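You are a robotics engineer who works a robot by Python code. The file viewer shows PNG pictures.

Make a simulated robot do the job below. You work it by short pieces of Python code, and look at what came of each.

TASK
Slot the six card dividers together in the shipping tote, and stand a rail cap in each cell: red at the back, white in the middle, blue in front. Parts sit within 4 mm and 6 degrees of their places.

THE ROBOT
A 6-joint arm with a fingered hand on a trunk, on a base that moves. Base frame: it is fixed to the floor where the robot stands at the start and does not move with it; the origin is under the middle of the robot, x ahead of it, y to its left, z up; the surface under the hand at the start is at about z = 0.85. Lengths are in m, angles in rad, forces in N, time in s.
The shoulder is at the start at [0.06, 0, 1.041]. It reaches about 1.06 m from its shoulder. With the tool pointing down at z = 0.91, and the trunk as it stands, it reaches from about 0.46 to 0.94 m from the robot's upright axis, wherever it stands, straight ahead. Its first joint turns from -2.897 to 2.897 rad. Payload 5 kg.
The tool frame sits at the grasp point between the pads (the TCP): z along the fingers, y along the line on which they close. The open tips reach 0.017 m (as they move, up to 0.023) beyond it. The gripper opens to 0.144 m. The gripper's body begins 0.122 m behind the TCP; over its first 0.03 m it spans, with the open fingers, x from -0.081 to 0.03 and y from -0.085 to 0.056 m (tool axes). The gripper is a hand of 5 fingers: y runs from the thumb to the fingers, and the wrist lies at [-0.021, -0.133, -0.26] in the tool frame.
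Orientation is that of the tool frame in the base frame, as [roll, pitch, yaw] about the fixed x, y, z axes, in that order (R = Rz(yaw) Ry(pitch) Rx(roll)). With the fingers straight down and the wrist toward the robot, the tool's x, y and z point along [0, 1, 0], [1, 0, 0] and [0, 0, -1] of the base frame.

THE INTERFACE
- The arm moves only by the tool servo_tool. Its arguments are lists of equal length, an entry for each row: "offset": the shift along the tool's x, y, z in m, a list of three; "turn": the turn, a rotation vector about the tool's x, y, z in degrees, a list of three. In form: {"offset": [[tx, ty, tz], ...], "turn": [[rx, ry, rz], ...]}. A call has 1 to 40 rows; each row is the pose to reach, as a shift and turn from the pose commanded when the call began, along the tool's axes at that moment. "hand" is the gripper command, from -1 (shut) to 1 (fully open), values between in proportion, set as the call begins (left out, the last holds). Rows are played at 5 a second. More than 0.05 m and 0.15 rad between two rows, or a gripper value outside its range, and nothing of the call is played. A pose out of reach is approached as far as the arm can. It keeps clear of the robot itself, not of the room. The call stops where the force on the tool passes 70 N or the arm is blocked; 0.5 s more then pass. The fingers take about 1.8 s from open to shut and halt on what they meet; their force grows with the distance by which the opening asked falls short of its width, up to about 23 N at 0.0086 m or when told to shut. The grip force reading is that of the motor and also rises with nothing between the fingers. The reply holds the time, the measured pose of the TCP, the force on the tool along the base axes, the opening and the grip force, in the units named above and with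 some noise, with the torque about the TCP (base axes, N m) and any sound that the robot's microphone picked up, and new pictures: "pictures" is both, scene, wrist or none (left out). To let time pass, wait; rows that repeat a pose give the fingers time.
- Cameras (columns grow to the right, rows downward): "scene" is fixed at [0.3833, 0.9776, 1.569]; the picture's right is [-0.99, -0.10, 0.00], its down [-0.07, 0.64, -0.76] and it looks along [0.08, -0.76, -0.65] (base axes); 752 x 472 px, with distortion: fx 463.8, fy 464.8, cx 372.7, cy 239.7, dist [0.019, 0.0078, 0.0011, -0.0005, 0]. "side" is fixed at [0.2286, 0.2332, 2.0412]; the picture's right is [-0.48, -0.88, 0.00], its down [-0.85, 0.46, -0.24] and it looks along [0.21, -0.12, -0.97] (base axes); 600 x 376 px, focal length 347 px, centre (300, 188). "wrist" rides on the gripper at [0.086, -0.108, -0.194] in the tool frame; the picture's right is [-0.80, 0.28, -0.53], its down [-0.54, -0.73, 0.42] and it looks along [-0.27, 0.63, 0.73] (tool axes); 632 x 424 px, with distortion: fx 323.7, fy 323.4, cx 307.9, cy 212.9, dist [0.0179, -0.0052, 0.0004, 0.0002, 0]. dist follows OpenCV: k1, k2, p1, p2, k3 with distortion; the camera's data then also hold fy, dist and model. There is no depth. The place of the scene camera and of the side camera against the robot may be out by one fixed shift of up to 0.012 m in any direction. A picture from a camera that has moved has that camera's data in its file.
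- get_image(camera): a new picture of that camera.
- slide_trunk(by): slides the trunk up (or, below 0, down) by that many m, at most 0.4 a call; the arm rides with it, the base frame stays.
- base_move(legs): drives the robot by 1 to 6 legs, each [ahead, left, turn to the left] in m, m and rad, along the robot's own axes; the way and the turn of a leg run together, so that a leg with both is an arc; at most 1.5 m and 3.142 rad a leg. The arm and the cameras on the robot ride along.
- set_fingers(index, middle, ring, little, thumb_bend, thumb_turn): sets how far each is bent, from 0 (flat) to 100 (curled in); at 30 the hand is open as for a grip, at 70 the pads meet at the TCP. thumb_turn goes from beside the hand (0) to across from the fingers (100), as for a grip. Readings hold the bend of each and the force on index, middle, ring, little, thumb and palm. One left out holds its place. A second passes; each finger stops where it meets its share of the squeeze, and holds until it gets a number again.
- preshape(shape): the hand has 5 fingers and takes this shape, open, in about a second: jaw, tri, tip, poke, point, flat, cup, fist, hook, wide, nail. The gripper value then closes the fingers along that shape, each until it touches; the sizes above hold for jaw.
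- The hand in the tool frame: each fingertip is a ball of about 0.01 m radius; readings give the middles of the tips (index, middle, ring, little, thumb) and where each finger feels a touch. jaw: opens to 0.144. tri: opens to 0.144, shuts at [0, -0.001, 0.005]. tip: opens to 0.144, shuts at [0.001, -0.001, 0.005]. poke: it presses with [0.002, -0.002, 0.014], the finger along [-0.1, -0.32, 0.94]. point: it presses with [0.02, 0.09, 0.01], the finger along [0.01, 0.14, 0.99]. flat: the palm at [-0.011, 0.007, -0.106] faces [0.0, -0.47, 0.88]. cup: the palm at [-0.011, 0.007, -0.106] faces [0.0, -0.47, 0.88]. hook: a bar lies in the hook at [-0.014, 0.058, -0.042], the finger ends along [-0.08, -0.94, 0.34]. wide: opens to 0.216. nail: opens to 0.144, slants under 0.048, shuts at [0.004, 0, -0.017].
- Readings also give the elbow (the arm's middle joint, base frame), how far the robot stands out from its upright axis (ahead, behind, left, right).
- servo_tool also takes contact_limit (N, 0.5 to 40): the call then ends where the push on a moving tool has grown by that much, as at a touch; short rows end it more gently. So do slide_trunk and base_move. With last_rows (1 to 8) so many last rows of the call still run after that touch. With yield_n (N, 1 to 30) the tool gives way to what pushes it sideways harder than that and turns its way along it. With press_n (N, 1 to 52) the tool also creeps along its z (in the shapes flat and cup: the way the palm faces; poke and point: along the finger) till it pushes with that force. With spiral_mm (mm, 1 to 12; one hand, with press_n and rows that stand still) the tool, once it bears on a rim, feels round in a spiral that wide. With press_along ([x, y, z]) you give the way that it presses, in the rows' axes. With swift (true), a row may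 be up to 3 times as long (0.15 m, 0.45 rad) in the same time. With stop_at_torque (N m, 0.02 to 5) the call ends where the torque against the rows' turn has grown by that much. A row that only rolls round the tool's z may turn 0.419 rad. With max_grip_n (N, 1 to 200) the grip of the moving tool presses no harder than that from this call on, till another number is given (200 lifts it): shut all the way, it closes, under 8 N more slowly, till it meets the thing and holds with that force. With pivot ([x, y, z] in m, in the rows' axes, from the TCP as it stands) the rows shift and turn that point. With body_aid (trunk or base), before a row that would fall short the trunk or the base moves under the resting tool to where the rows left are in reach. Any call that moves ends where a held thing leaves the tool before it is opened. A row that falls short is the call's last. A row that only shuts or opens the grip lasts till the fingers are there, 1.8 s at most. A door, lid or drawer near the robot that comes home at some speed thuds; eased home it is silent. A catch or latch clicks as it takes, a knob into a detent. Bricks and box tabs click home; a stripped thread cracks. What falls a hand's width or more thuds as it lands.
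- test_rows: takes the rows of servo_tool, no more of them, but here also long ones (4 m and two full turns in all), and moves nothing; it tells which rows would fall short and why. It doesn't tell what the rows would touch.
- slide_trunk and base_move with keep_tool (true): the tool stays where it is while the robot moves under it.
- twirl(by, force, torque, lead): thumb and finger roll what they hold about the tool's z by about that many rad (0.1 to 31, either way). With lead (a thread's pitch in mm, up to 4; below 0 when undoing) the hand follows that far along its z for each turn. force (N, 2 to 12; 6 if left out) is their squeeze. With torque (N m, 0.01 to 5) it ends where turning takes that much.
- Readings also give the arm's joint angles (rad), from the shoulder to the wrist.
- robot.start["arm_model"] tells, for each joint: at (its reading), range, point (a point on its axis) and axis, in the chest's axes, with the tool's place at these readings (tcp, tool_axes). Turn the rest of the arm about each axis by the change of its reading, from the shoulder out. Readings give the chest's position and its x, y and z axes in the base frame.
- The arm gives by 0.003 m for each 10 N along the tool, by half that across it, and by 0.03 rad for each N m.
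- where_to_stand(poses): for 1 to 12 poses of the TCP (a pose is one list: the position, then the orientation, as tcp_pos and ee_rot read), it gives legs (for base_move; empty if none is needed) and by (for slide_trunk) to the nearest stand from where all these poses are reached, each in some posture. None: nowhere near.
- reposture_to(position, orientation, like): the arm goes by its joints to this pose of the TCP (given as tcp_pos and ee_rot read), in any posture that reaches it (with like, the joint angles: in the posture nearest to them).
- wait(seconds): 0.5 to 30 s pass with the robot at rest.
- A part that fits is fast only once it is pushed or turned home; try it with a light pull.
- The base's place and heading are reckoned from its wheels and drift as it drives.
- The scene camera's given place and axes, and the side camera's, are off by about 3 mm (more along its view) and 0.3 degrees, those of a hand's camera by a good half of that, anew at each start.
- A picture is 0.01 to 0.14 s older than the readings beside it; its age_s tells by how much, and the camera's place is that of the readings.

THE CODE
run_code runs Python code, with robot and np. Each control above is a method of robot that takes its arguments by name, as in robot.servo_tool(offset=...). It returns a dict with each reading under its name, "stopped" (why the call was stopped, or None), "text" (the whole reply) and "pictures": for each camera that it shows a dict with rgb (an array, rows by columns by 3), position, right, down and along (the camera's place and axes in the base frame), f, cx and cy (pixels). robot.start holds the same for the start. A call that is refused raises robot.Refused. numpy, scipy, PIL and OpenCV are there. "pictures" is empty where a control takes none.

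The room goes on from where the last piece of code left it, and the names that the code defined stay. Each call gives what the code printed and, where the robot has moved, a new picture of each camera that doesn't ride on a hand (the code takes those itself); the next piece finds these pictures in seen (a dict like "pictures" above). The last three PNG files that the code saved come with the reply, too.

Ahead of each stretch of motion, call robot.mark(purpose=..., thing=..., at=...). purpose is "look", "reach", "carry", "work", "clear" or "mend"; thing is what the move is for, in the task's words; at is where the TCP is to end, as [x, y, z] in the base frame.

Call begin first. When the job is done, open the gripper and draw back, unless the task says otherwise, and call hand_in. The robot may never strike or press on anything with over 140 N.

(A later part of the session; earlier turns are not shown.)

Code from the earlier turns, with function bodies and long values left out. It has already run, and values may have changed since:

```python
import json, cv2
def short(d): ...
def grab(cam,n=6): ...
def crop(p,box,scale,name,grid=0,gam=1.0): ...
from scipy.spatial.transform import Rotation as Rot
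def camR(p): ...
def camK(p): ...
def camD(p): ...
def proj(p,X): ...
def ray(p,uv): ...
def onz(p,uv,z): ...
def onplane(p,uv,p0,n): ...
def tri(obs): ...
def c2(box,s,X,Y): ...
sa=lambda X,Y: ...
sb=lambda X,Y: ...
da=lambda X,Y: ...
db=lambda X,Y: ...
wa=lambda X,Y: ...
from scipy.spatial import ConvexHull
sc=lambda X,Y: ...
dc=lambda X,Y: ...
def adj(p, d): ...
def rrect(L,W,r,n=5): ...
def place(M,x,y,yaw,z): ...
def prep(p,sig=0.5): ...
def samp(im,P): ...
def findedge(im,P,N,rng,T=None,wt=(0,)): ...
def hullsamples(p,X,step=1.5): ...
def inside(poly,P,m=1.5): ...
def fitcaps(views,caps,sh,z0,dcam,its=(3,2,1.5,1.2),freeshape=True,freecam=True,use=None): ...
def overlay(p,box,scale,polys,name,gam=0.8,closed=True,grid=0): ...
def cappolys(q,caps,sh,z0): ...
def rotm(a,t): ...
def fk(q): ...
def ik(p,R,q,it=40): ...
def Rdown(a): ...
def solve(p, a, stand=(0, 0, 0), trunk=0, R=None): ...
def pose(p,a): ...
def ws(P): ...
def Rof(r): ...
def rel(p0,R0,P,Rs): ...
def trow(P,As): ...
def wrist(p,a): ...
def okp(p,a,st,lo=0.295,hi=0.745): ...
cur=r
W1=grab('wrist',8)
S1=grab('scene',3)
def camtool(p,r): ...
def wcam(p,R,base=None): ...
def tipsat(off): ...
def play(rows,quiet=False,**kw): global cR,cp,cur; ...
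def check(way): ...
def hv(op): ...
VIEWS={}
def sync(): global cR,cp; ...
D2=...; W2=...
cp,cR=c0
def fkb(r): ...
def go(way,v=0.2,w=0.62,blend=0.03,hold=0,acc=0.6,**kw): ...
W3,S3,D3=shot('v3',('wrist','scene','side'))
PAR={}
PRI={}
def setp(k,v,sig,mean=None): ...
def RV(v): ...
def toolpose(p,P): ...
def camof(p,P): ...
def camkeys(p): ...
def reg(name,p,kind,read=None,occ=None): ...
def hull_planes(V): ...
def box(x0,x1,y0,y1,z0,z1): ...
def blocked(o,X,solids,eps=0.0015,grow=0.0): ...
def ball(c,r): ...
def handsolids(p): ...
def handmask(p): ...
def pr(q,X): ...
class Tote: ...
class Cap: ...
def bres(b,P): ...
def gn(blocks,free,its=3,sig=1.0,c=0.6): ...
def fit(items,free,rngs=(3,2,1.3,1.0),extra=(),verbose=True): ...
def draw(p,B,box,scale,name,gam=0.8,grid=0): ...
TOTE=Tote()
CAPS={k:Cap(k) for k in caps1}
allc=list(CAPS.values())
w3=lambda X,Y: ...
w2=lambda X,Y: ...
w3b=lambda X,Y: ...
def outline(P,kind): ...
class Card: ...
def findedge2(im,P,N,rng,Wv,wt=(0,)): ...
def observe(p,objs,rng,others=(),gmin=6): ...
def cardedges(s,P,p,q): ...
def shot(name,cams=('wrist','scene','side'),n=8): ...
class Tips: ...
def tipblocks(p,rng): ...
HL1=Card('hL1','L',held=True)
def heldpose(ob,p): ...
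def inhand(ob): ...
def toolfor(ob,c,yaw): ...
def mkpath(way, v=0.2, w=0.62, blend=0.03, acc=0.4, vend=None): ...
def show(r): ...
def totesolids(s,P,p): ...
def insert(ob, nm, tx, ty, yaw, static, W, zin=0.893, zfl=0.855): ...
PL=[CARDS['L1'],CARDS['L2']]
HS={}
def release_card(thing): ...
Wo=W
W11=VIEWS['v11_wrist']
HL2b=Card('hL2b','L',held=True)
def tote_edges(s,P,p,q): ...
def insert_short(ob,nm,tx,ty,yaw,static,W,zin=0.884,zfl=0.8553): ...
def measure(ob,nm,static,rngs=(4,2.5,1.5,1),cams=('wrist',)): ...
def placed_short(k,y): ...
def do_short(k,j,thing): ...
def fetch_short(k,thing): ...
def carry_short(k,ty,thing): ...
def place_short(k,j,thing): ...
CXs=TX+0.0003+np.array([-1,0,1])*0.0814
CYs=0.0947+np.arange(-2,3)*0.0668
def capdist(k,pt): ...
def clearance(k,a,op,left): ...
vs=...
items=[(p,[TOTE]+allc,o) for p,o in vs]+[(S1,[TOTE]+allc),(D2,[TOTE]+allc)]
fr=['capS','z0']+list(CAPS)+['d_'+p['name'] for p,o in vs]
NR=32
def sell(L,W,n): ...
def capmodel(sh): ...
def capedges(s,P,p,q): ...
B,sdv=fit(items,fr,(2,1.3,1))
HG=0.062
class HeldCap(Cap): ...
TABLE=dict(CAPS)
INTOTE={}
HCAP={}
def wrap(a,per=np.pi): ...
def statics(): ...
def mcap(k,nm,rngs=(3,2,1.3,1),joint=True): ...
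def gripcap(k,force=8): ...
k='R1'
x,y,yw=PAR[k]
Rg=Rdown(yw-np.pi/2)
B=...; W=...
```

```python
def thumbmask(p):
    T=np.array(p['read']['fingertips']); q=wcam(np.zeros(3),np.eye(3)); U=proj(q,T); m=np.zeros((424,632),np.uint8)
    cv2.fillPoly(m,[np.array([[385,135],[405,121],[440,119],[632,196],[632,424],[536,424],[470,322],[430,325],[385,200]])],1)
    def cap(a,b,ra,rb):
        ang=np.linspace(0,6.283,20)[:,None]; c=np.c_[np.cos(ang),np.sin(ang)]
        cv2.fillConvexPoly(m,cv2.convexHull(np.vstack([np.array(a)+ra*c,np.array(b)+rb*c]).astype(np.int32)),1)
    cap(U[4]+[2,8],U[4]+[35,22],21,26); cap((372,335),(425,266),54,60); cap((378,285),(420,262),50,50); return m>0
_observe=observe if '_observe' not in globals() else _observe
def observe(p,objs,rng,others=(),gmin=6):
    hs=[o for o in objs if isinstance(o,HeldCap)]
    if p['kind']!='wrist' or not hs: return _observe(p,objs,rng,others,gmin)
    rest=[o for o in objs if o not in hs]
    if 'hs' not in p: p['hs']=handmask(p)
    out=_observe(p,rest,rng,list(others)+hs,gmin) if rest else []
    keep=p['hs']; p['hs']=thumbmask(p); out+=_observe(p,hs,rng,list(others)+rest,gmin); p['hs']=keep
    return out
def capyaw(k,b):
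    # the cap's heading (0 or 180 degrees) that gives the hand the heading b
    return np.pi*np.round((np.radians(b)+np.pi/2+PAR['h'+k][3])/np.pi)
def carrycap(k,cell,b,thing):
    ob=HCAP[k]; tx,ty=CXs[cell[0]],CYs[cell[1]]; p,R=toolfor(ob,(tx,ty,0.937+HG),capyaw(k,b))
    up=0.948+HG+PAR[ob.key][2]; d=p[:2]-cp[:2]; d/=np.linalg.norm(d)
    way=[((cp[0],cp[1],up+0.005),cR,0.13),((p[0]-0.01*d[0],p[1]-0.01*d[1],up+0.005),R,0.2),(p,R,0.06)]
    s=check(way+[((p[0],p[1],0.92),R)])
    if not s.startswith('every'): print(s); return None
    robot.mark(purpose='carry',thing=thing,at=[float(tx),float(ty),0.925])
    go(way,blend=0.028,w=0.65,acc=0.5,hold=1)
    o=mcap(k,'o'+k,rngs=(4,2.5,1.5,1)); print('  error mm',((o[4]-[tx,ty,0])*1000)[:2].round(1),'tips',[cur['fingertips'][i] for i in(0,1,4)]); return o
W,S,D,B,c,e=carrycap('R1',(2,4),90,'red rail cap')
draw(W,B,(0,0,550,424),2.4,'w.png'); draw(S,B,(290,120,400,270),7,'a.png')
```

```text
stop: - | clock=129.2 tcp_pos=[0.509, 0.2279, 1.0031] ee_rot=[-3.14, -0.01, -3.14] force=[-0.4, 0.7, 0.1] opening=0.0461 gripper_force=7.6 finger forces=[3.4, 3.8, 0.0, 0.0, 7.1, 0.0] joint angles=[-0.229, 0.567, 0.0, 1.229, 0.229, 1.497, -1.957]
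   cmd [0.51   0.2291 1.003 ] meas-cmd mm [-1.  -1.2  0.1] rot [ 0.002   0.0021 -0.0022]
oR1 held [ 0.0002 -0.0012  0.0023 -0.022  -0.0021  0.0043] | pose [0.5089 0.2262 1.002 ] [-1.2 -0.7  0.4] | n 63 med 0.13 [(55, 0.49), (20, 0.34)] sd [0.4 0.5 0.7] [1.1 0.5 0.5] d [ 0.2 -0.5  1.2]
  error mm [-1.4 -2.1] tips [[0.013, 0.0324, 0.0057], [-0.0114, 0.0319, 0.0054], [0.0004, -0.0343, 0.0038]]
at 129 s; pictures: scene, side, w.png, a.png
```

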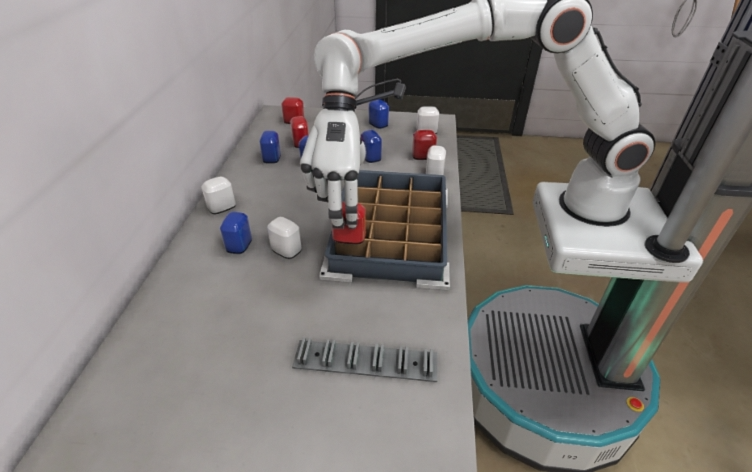

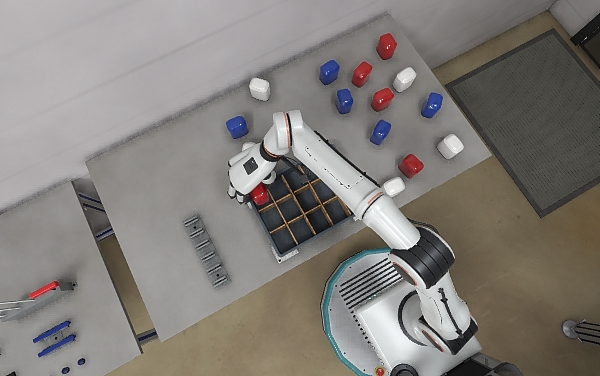

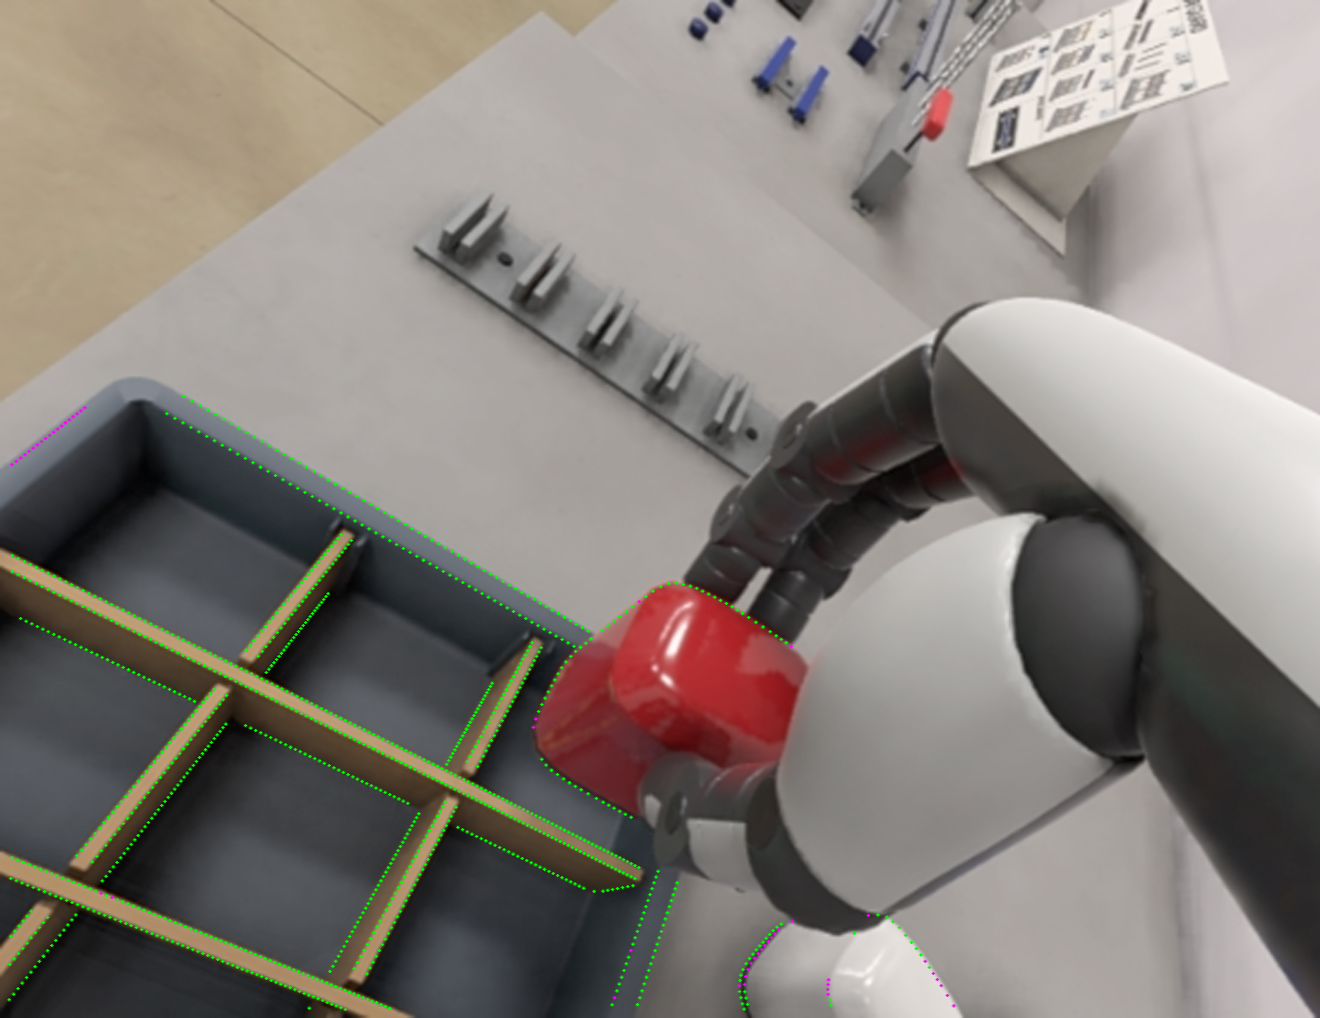

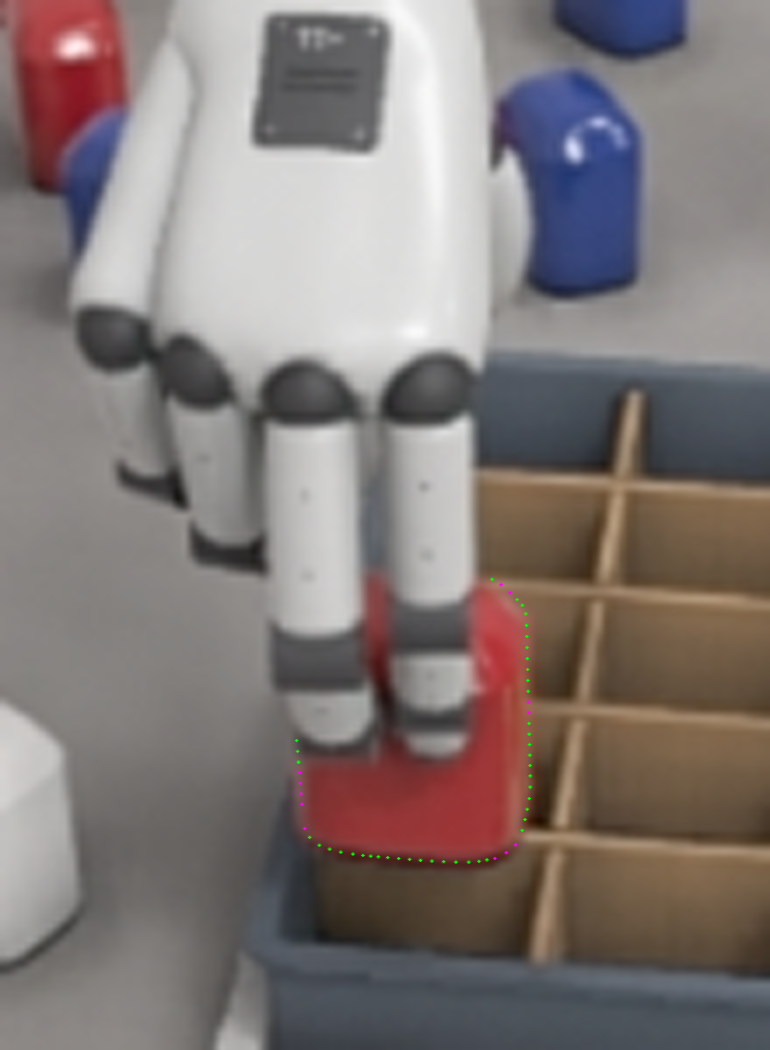

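```python
def floorunder(pt,r=0.0098):
    # lowest height of a fingertip's middle over the grid and the rim
    x,y=pt[0]-PAR['tote'][0],pt[1]-PAR['tote'][1]; a,b=PAR['toteS'][:2]; z=0.85
    for dist,top in [(max(min(a-abs(x),b-abs(y)),0),0.9106)]+[(max(abs(pt[0]-PAR[k][0])-0.002,0),0.9052) for k in('L1','L2')]+[(max(abs(pt[1]-PAR[k][1])-0.002,0),0.9052) for k in('S1','S2','S3','S4')]:
        dist=max(dist-0.0015,0)
        if dist<r: z=max(z,top+np.sqrt(r*r-dist*dist))
    return z
def lowercap(k,cell,b,W,tips=(0,1,4),margin=0.0006):
    ob=HCAP[k]; tx,ty=CXs[cell[0]],CYs[cell[1]]; t,Rm=toolpose(W,PAR); dp=(t-cp)*0.4; dp[2]=0
    p,R=toolfor(ob,(tx,ty,PAR['zf'][0]+HG),capyaw(k,b)); p-=dp
    T=p+np.array([cur['fingertips'][i] for i in tips])@R.T; drop=max(0,max(floorunder(q)+margin-q[2] for q in T)); p[2]+=drop
    print('  gap under the cap mm',round(drop*1000,1))
    go([(np.r_[p[:2],cp[2]-0.02],R,0.07),(p+[0,0,0.012],R,0.08),(p,R,0.03)],acc=0.3,blend=0.01)
    o=mcap(k,'b'+k,rngs=(2,1.3,1)); err=o[4]-[tx,ty,PAR['zf'][0]+HG]; print('  error mm',(err*1000).round(1))
    return o,err
PRI['hR1'][0][2]=0.0038; PRI['hR1'][1][2]=0.0005
B,sd=fit([(W,[HCAP['R1']]+statics()),(S,[HCAP['R1']],statics()),(D,[HCAP['R1']],statics())],['hR1','d_'+W['name']],(1.5,1)); print(PAR['hR1'],heldpose(HCAP['R1'],W))
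(W,S,D,B,c,e),err=lowercap('R1',(2,4),90,W)
draw(W,B,(0,0,550,424),2.4,'w.png'); draw(S,B,(290,150,400,290),7,'a.png')
```

```text
oR1_wrist 1218 median px 0.22
   oR1_scene 36 median px 0.47
   oR1_side 18 median px 0.28
[ 0.     -0.0004  0.0037 -0.0277 -0.0018  0.0101] (array([0.5092, 0.227 , 1.0007]), array([178.4913,  -0.6953,   0.6954]))
  gap under the cap mm 5.4
stop: - | clock=131.1 tcp_pos=[0.5128, 0.2283, 0.9283] ee_rot=[3.13, -0.002, -3.117] force=[-0.2, -0.5, -0.1] opening=0.0461 gripper_force=8.2 finger forces=[3.3, 3.9, 0.0, 0.1, 7.2, 0.0] joint angles=[-0.223, 0.628, 0.0, 1.326, 0.335, 1.354, -2.046]
   cmd [0.5106 0.2293 0.9264] meas-cmd mm [ 2.2 -1.   1.9] rot [ 0.0014  0.0041 -0.0031]
code22:32: RuntimeWarning: invalid value encountered in cast
  if wr: Ui=np.clip(U.round().astype(int),0,[W_-1,H_-1]); ok&=~p['hs'][Ui[:,1],Ui[:,0]]
bR1 held [ 0.0005 -0.0001  0.0037 -0.0178  0.0057  0.0037] | pose [0.5112 0.2281 0.9245] [ 0.4  0.2 -0.4] | n 32 med 0.1 [(16, 0.23), (10, 0.25)] sd [0.4 0.4 0.4] [1.2 0.8 1.3] d [-1.2 -0.1 -0. ]
  error mm [ 0.9 -0.2  7.2]
at 131 s; pictures: scene, side, w.png, a.png
```

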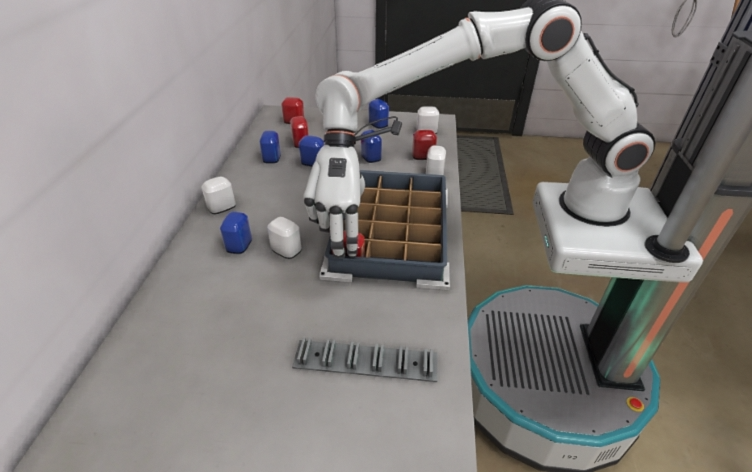

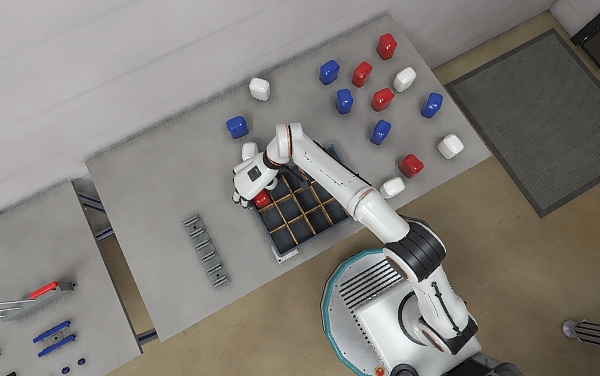

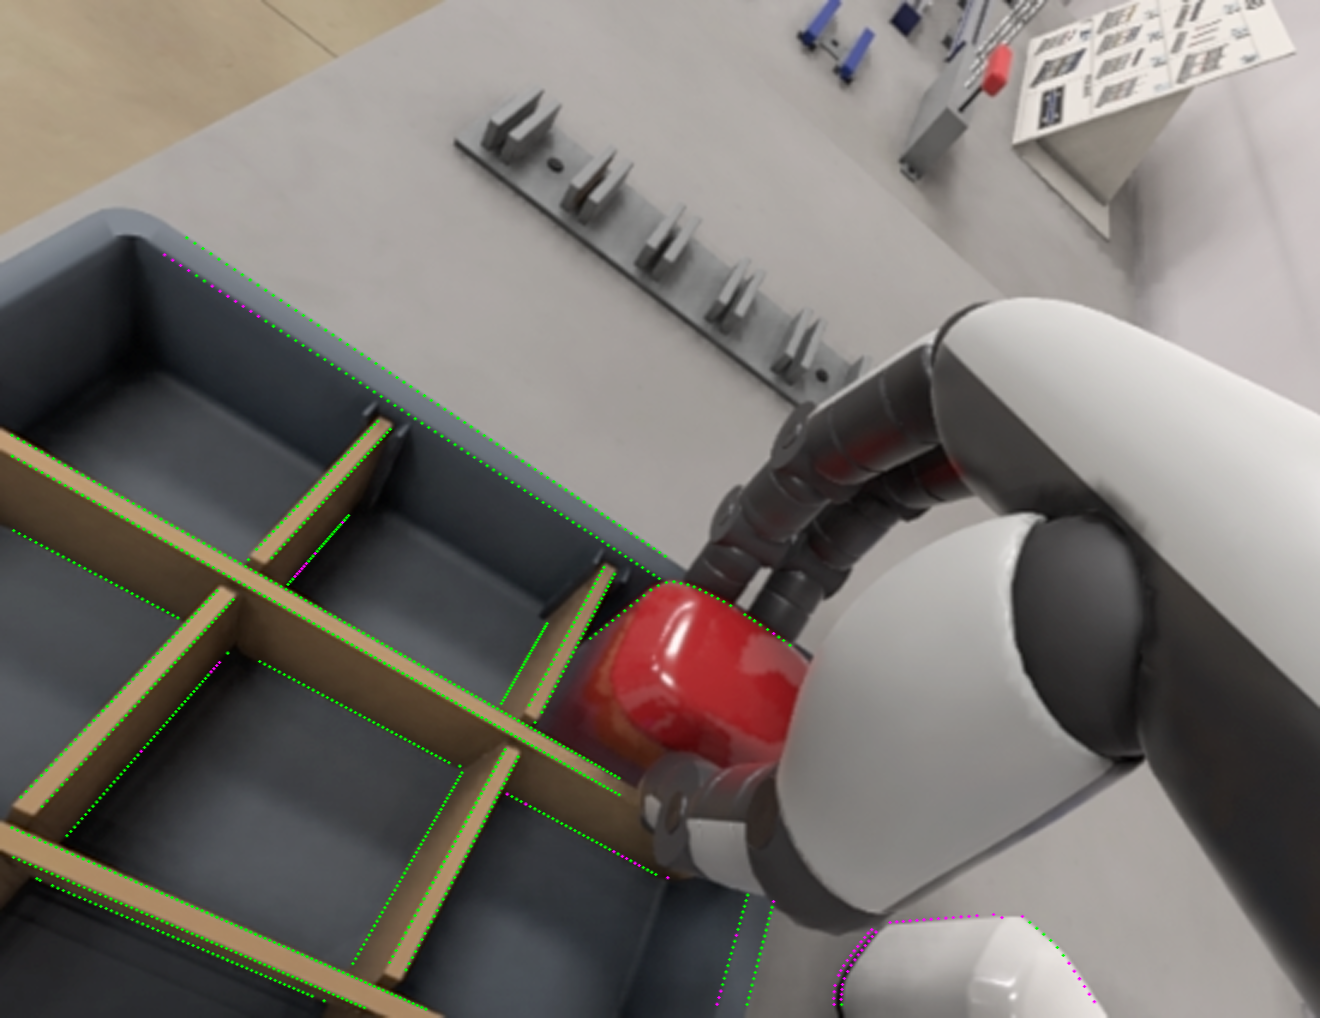

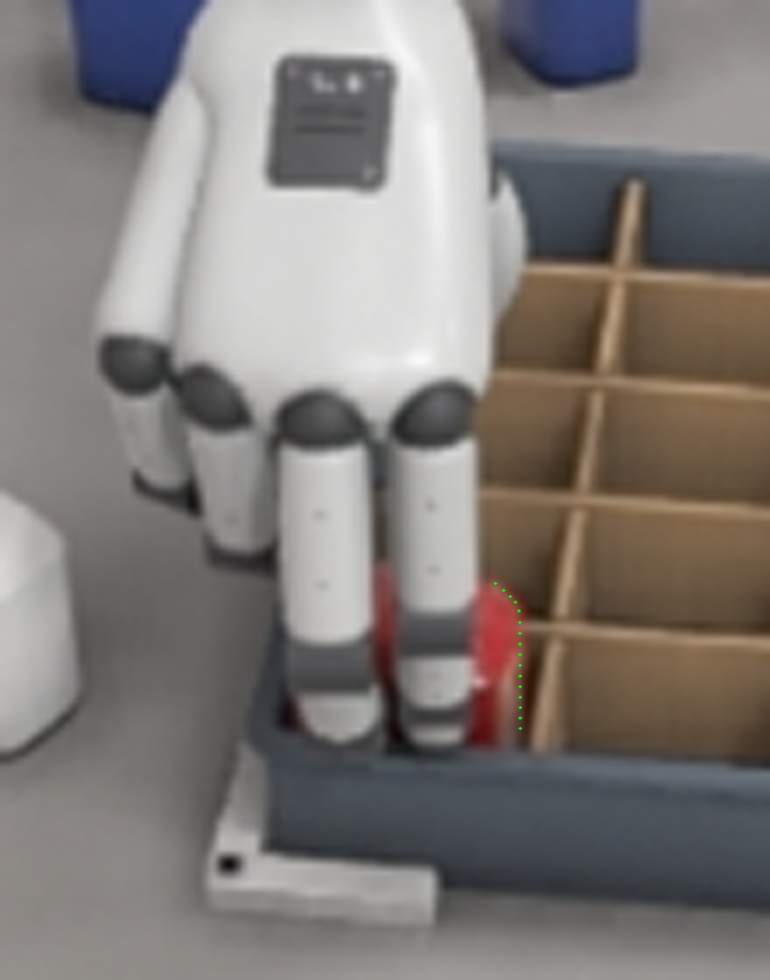

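```python
import warnings; warnings.filterwarnings('ignore')
CELL={}
class StoodCap(Cap): pass
def observe(p,objs,rng,others=(),gmin=6):
    hs=[o for o in objs if isinstance(o,HeldCap) or o.name==p.get('between')]
    if p['kind']!='wrist' or not hs: return _observe(p,objs,rng,others,gmin)
    rest=[o for o in objs if o not in hs]
    if 'hs' not in p: p['hs']=handmask(p)
    out=_observe(p,rest,rng,list(others)+hs,gmin) if rest else []
    keep=p['hs']; p['hs']=thumbmask(p); out+=_observe(p,hs,rng,list(others)+rest,gmin); p['hs']=keep
    return out
def releasecap(k,cell,op,thing,dxyz=(0,0,0)):
    robot.mark(purpose='clear',thing=thing,at=[float(cp[0]),float(cp[1]),0.965])
    play([(cp+np.array(dxyz),cR)],hand=hv(op),max_grip_n=200)
    tx,ty=CXs[cell[0]],CYs[cell[1]]; setp('p'+k,[tx,ty,0],[.004,.004,.08]); ob=Cap('p'+k,z='zf'); st=statics(); INTOTE[k]=ob; CELL[k]=cell
    W,S,D=shot('r'+k); W['between']=ob.name
    fit([(W,st,[ob])],['d_'+W['name']],(2.5,1.5),verbose=False)
    B,sd=fit([(W,[ob]+st),(S,[ob],st),(D,[ob],st)],[ob.key,'d_'+W['name']],(3,2,1.3,1),verbose=False)
    v=PAR[ob.key]; r=np.concatenate([bres(b,PAR) for b in B if b['ob'] is ob])
    print(k,'stands off mm',((v[:2]-[tx,ty])*1000).round(1),'deg',np.degrees(v[2]).round(1),'n',len(r),'med',np.median(np.abs(r)).round(2),'sd',(sd[ob.key]*[1000,1000,57.3]).round(1))
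    return W,S,D,B
W,S,D,B=releasecap('R1',(2,4),0.068,'red rail cap',(0,0,-0.0005))
draw(W,B,(100,100,450,400),3.6,'w.png')
```

```text
stop: - | clock=132.8 tcp_pos=[0.5112, 0.2297, 0.9266] ee_rot=[3.13, 0.0, -3.117] force=[0.1, -0.5, -0.5] opening=0.0681 gripper_force=0.0 finger forces=[0.0, 0.0, 0.1, 0.0, 0.1, 0.0] joint angles=[-0.225, 0.625, 0.0, 1.332, 0.337, 1.351, -2.044]
   cmd [0.5106 0.2293 0.9259] meas-cmd mm [0.6 0.4 0.7] rot [ 0.0015  0.0021 -0.0031]
R1 stands off mm [2.5 1.3] deg -0.6 n 61 med 0.19 sd [0.3 0.3 1.1]
at 133 s; pictures: scene, side, w.png
```

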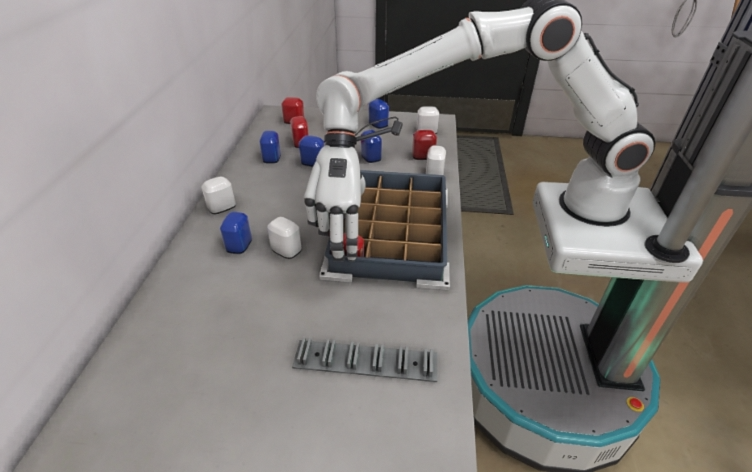

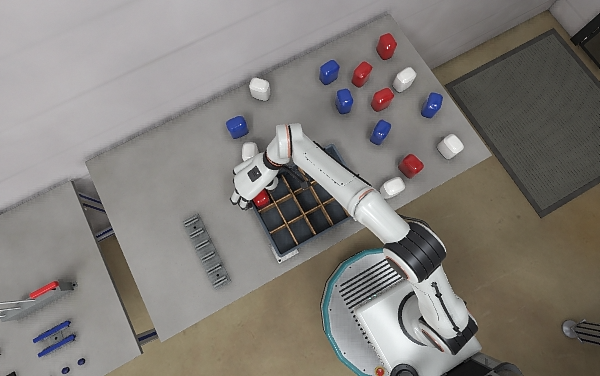

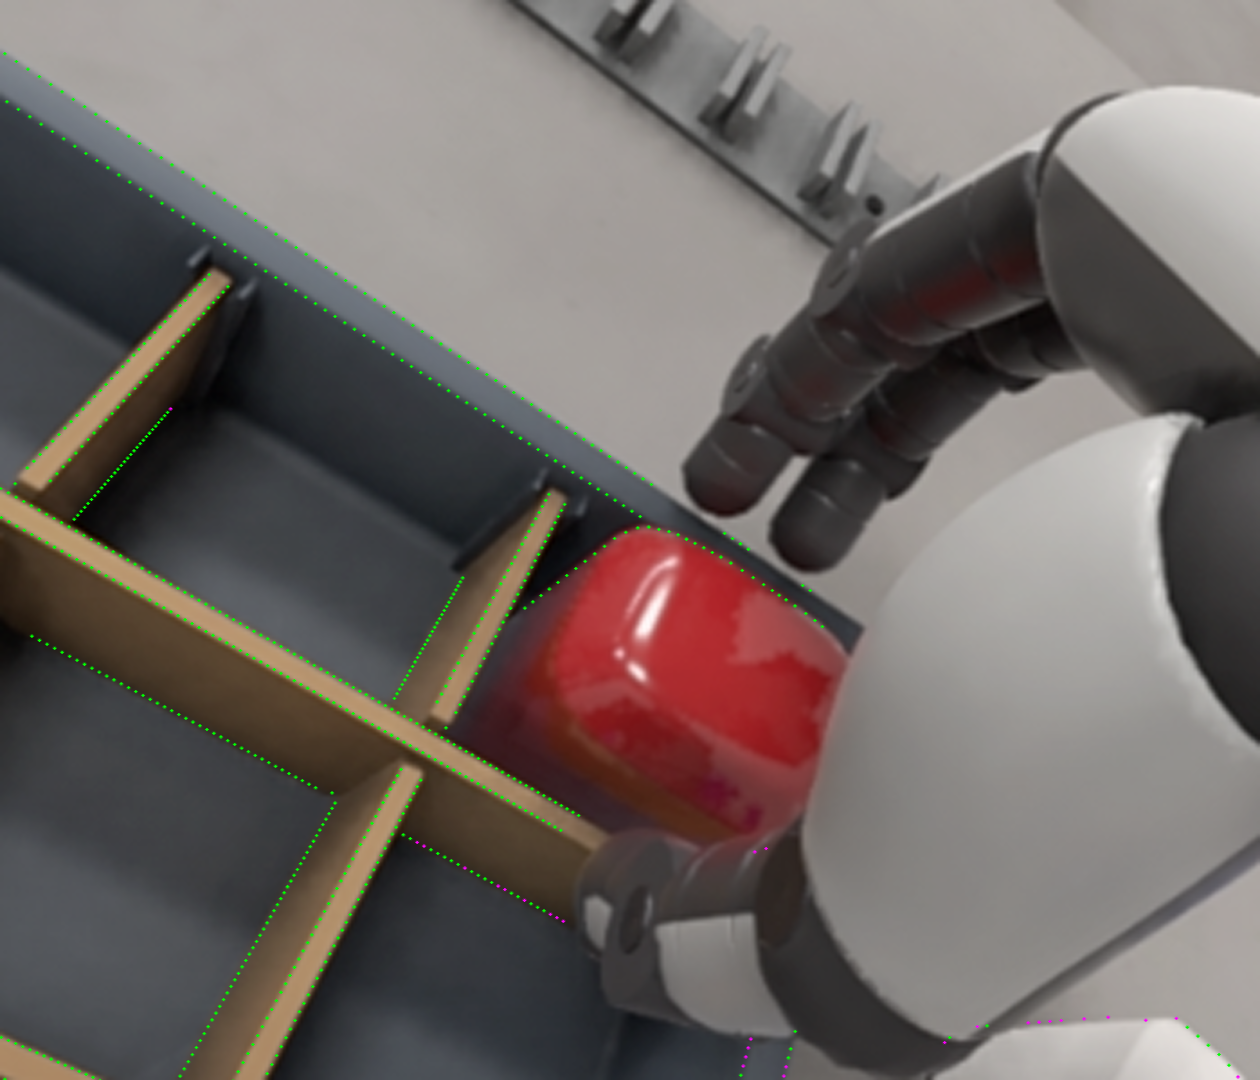

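```python
def fetchcap(k,a,op,thing,zg=0.917,go_only=False):
    x,y,yw=PAR[k]; ang=np.radians(a); ang=ang+wrap(yw-ang,np.pi/2); Rg=Rdown(ang); p0_=cp.copy(); d=np.array([x,y])-p0_[:2]; L=np.linalg.norm(d); d/=L
    way=[(p0_+[0,0,0.02],cR,0.08),(np.r_[p0_[:2]+0.004*d,0.98],cR,0.13),((x-0.006*d[0],y-0.006*d[1],0.98),Rg,0.2),((x,y,0.94),Rg,0.1),((x,y,zg),Rg,0.045)]
    s=check(way)
    if not s.startswith('every'): print(s); return None
    robot.mark(purpose='reach',thing=thing,at=[float(x),float(y),zg])
    go(way,blend=0.035,w=0.7,acc=0.4,hand=hv(op))
    if cur['stopped'] or max(cur['finger forces'])>1 or np.abs(np.array(cur['tcp_pos'])-cp).max()>0.004: return None
    o=gripcap(k); PRI['h'+k][0][2]=toolpose(o[0],PAR)[0][2]-PAR['z0'][0]-HG; PRI['h'+k][1][2]=0.0005
    return o if cur['finger forces'][4]>3 else None
o=fetchcap('W2',60,0.068,'white rail cap')
if o:
    W,S,D,B,c,e=o; draw(W,B,(0,0,550,424),2.4,'w.png')
    st=statics(); ob=INTOTE['R1']
    for nm,its in (('scene',[S]),('side',[D]),('wrist',[W])):
        B2,sd=fit([(p,[ob],[s_ for s_ in st if s_ is not ob]) for p in its],['pR1'],(2,1.3,1)); print(nm,((PAR['pR1'][:2]-[CXs[2],CYs[4]])*1000).round(1),np.degrees(PAR['pR1'][2]).round(1),sd)
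    B2,sd=fit([(p,[ob],[s_ for s_ in st if s_ is not ob]) for p in (S,D)],['pR1'],(2,1.3,1))
    draw(S,B2,(300,190,400,290),9,'a.png'); draw(D,B2,(225,150,305,230),11,'b.png')
```

```text
stop: - | clock=135.9 tcp_pos=[0.6647, 0.1881, 0.9177] ee_rot=[3.141, -0.001, 2.62] force=[0.0, 0.5, -0.3] opening=0.0681 gripper_force=0.0 finger forces=[0.1, 0.0, 0.1, 0.0, 0.1, 0.1] joint angles=[-0.155, 0.885, 0.0, 0.916, 0.281, 1.159, -1.454]
   cmd [0.6643 0.189  0.917 ] meas-cmd mm [ 0.4 -0.9  0.7] rot [0.001  0.0006 0.0002]
stop: - | clock=137.6 tcp_pos=[0.6646, 0.1881, 0.9176] ee_rot=[3.14, -0.001, 2.62] force=[-0.4, 0.1, -0.4] mean force=[0.02, -0.09, 0.15] opening=0.046 gripper_force=8.3 finger forces=[3.6, 3.9, 0.0, 0.0, 7.5, 0.1] joint angles=[-0.155, 0.883, 0.0, 0.918, 0.283, 1.159, -1.454]
   cmd [0.6643 0.189  0.917 ] meas-cmd mm [ 0.3 -0.9  0.6] rot [0.0019 0.0001 0.0002]
  tips [[0.0131, 0.0309, 0.0068], [-0.0118, 0.032, 0.0047], [-0.0004, -0.0352, 0.0044]] touch [[0.0121, 0.0239, 0.0059], [-0.013, 0.0233, 0.0049], None, None, [-0.0006, -0.0254, 0.0038]]
gW2 held [-0.0002 -0.0015  0.0034 -0.0036  0.0131 -0.007 ] | pose [0.6633 0.1868 0.9138] [-30.1   0.5  -0.5] | n 101 med 0.15 [(49, 0.29), (24, 0.26)] sd [0.2 0.3 0.5] [0.9 0.3 0.5] d [-0.8  0.1 -0.4]
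   gW2_scene 42 median px 0.21
scene [ 1.8 -1. ] -1.8 {'pR1': array([0.0005, 0.0009, 0.0512])}
   gW2_side 35 median px 0.14
side [0.7 1.4] -0.6 {'pR1': array([0.0013, 0.0007, 0.0508])}
   gW2_wrist 37 median px 0.16
wrist [2.  1.2] -1.0 {'pR1': array([0.0004, 0.0001, 0.0146])}
   gW2_scene 43 median px 0.29
   gW2_side 36 median px 0.18
at 138 s; pictures: scene, side, w.png, a.png, b.png
```

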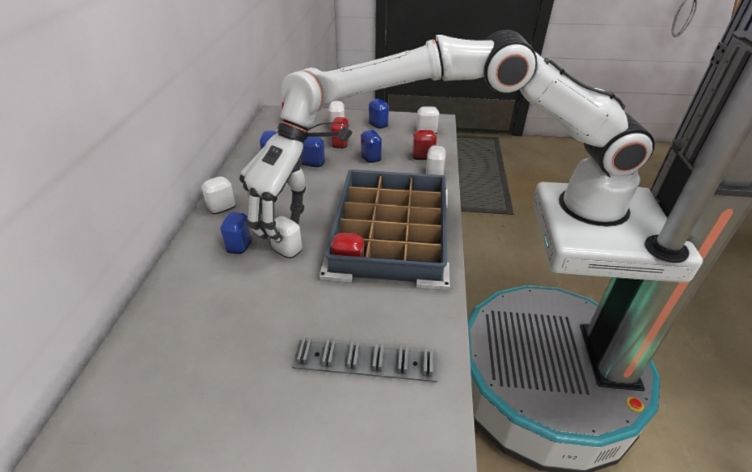

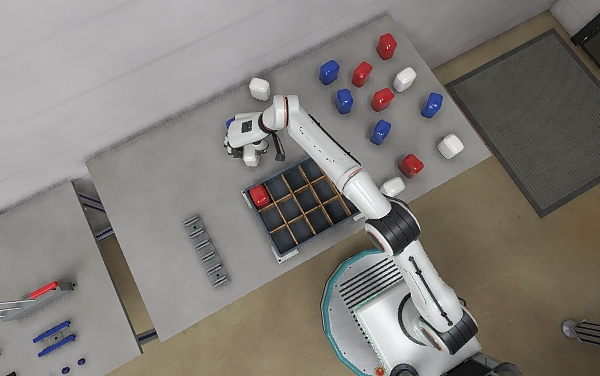

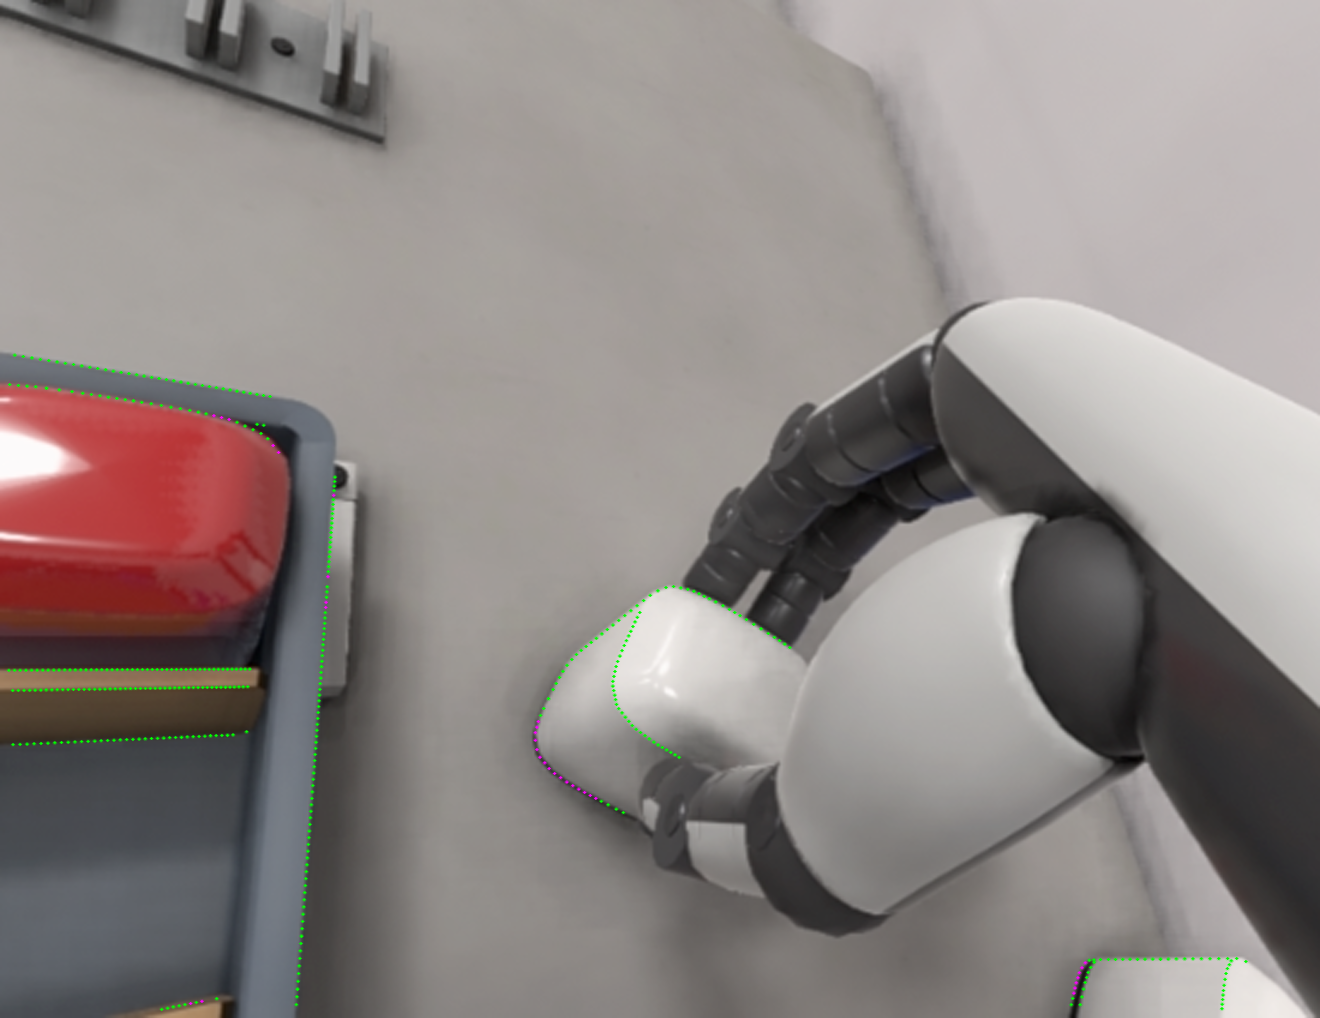

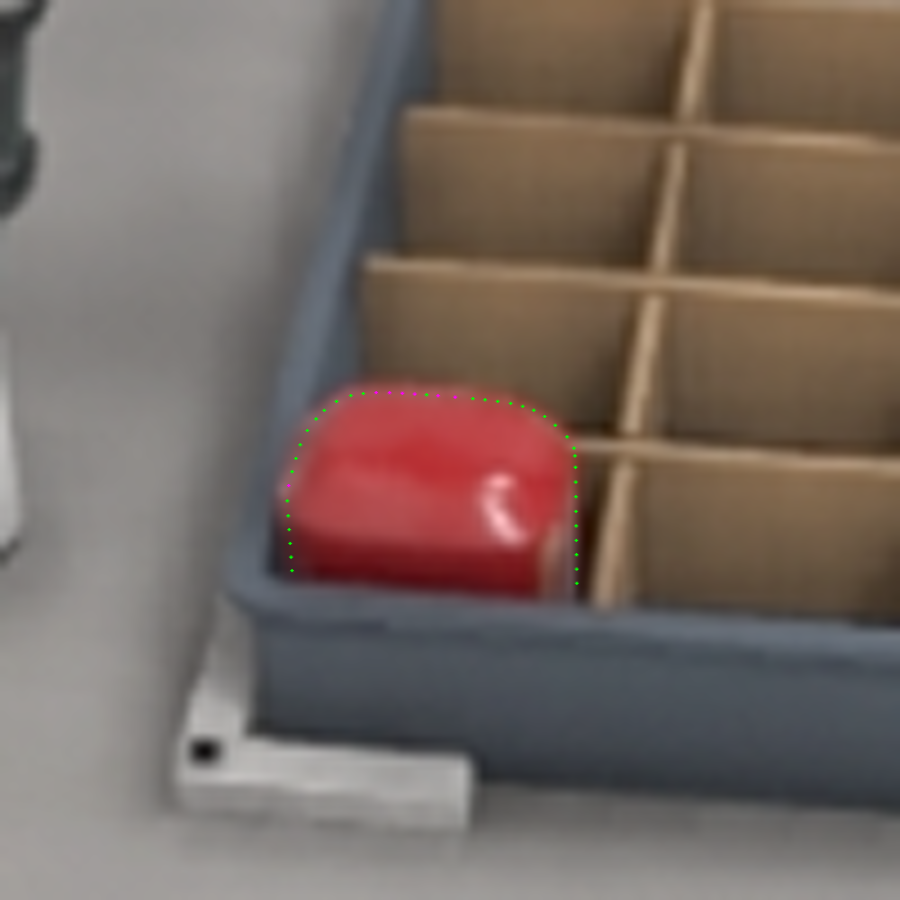

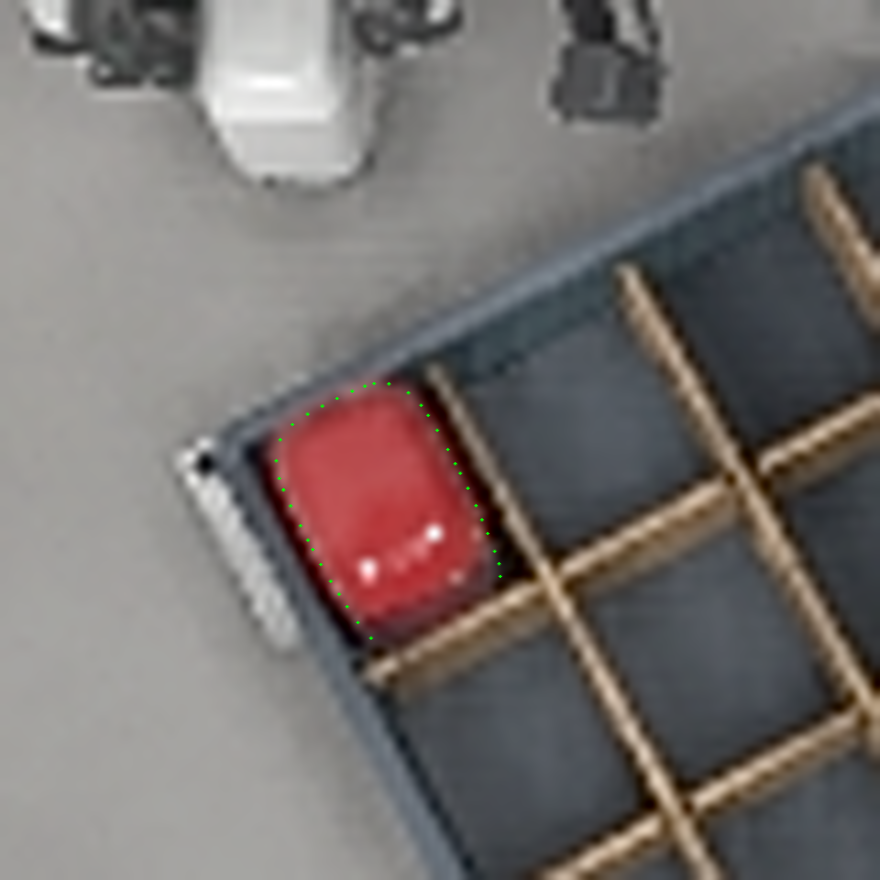

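```python
CYs=0.0945+np.arange(-2,3)*0.0668
def lowercap(k,cell,b,W,tips=(0,1,4),margin=-0.0003):
    ob=HCAP[k]; tx,ty=CXs[cell[0]],CYs[cell[1]]; t,Rm=toolpose(W,PAR); dp=(t-cp)*0.3; dp[2]=0
    p,R=toolfor(ob,(tx,ty,PAR['zf'][0]+HG),capyaw(k,b)); p-=dp
    T=p+np.array([cur['fingertips'][i] for i in tips])@R.T; drop=max(0,max(floorunder(q)+margin-q[2] for q in T)); p[2]+=drop
    go([(np.r_[p[:2],cp[2]-0.02],R,0.07),(p+[0,0,0.012],R,0.08),(p,R,0.03)],acc=0.3,blend=0.01,hold=1)
    o=mcap(k,'b'+k,rngs=(2,1.3,1)); err=o[4]-[tx,ty,PAR['zf'][0]+HG]; print('  planned gap',round(drop*1000,1),'error mm',(err*1000).round(1))
    return o,err
def putcap(k,cell,b,op,thing,**kw):
    o=carrycap(k,cell,b,thing)
    if o is None: return False
    W,S,D,B,c,e=o
    if np.abs(c[:2]-[CXs[cell[0]],CYs[cell[1]]]).max()>0.006 or np.abs(e).max()>7: draw(W,B,(0,0,550,424),2.4,'w.png'); print('CHECK'); return False
    (W,S,D,B,c,e),err=lowercap(k,cell,b,W,**kw)
    if cur['stopped'] or np.abs(err[:2]).max()>0.0035 or np.abs(e).max()>3.5 or err[2]>0.009: draw(W,B,(0,0,550,424),2.4,'w.png'); print('CHECK'); return False
    if np.linalg.norm(err[:2])>0.0016:
        go([(cp-0.8*err*[1,1,0],cR)],v=0.01,acc=0.2,hold=1,quiet=True); o=mcap(k,'c'+k,rngs=(2,1.3,1)); print('  corrected',((o[4]-[CXs[cell[0]],CYs[cell[1]],PAR['zf'][0]+HG])*1000).round(1))
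    W,S,D,B=releasecap(k,cell,op,thing); draw(W,B,(0,0,550,424),2.4,'w.png'); return True
print(putcap('W2',(1,4),90,0.084,'white rail cap'))
```

```text
stop: - | clock=141.0 tcp_pos=[0.4305, 0.2287, 1.0024] ee_rot=[-3.134, -0.018, 3.141] force=[-0.9, 1.2, -0.4] opening=0.046 gripper_force=8.2 finger forces=[3.6, 3.9, 0.0, 0.0, 7.3, 0.0] joint angles=[-0.265, 0.347, 0.0, 1.555, 0.293, 1.374, -1.943]
   cmd [0.4287 0.2296 1.0024] meas-cmd mm [ 1.8 -0.9  0. ] rot [-0.0007  0.0049 -0.0041]
oW2 held [-0.0005 -0.001   0.0042 -0.006   0.0157 -0.0115] | pose [0.4302 0.228  0.9988] [-0.3 -0.1 -0.3] | n 102 med 0.1 [(39, 0.3), (19, 0.27)] sd [0.2 0.3 0.4] [0.8 0.3 0.4] d [-0.7  0.4  0.7]
  error mm [ 1.3 -0.1] tips [[0.0122, 0.0306, 0.0046], [-0.0118, 0.0308, 0.0053], [-0.0004, -0.0352, 0.0044]]
stop: - | clock=143.1 tcp_pos=[0.4286, 0.2288, 0.9267] ee_rot=[-3.137, -0.021, -3.133] force=[-0.5, 0.1, 2.7] opening=0.046 gripper_force=7.7 finger forces=[6.5, 3.6, 0.0, 0.0, 7.0, 0.1] joint angles=[-0.264, 0.415, 0.0, 1.651, 0.4, 1.229, -2.019]
   cmd [0.4281 0.2294 0.9259] meas-cmd mm [ 0.5 -0.6  0.8] rot [0.0067 0.0053 0.0027]
bW2 held [-0.0012 -0.0013  0.0042  0.0166 -0.0009  0.0002] | pose [0.4292 0.2272 0.9233] [ 1.6 -1.3  0.1] | n 70 med 0.11 [(16, 0.27), (7, 0.22)] sd [0.2 0.3 0.5] [0.9 0.5 0.7] d [-0.5 -0.3  0.8]
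  planned gap 4.4 error mm [ 0.3 -0.9  6. ]
stop: - | clock=144.8 tcp_pos=[0.4287, 0.2289, 0.9237] ee_rot=[-3.134, -0.019, -3.133] force=[0.2, 0.5, 0.9] mean force=[-0.24, -0.38, 1.54] opening=0.0834 gripper_force=0.2 finger forces=[0.1, 0.0, 0.0, 0.1, 0.1, 0.1] joint angles=[-0.265, 0.417, 0.0, 1.651, 0.398, 1.225, -2.018]
   cmd [0.4281 0.2294 0.9259] meas-cmd mm [ 0.6 -0.5 -2.2] rot [0.0038 0.0032 0.0027]
W2 stands off mm [-0.4 -2.6] deg 1.2 n 109 med 0.21 sd [0.2 0.2 0.7]
True
at 145 s; pictures: scene, side, w.png
```

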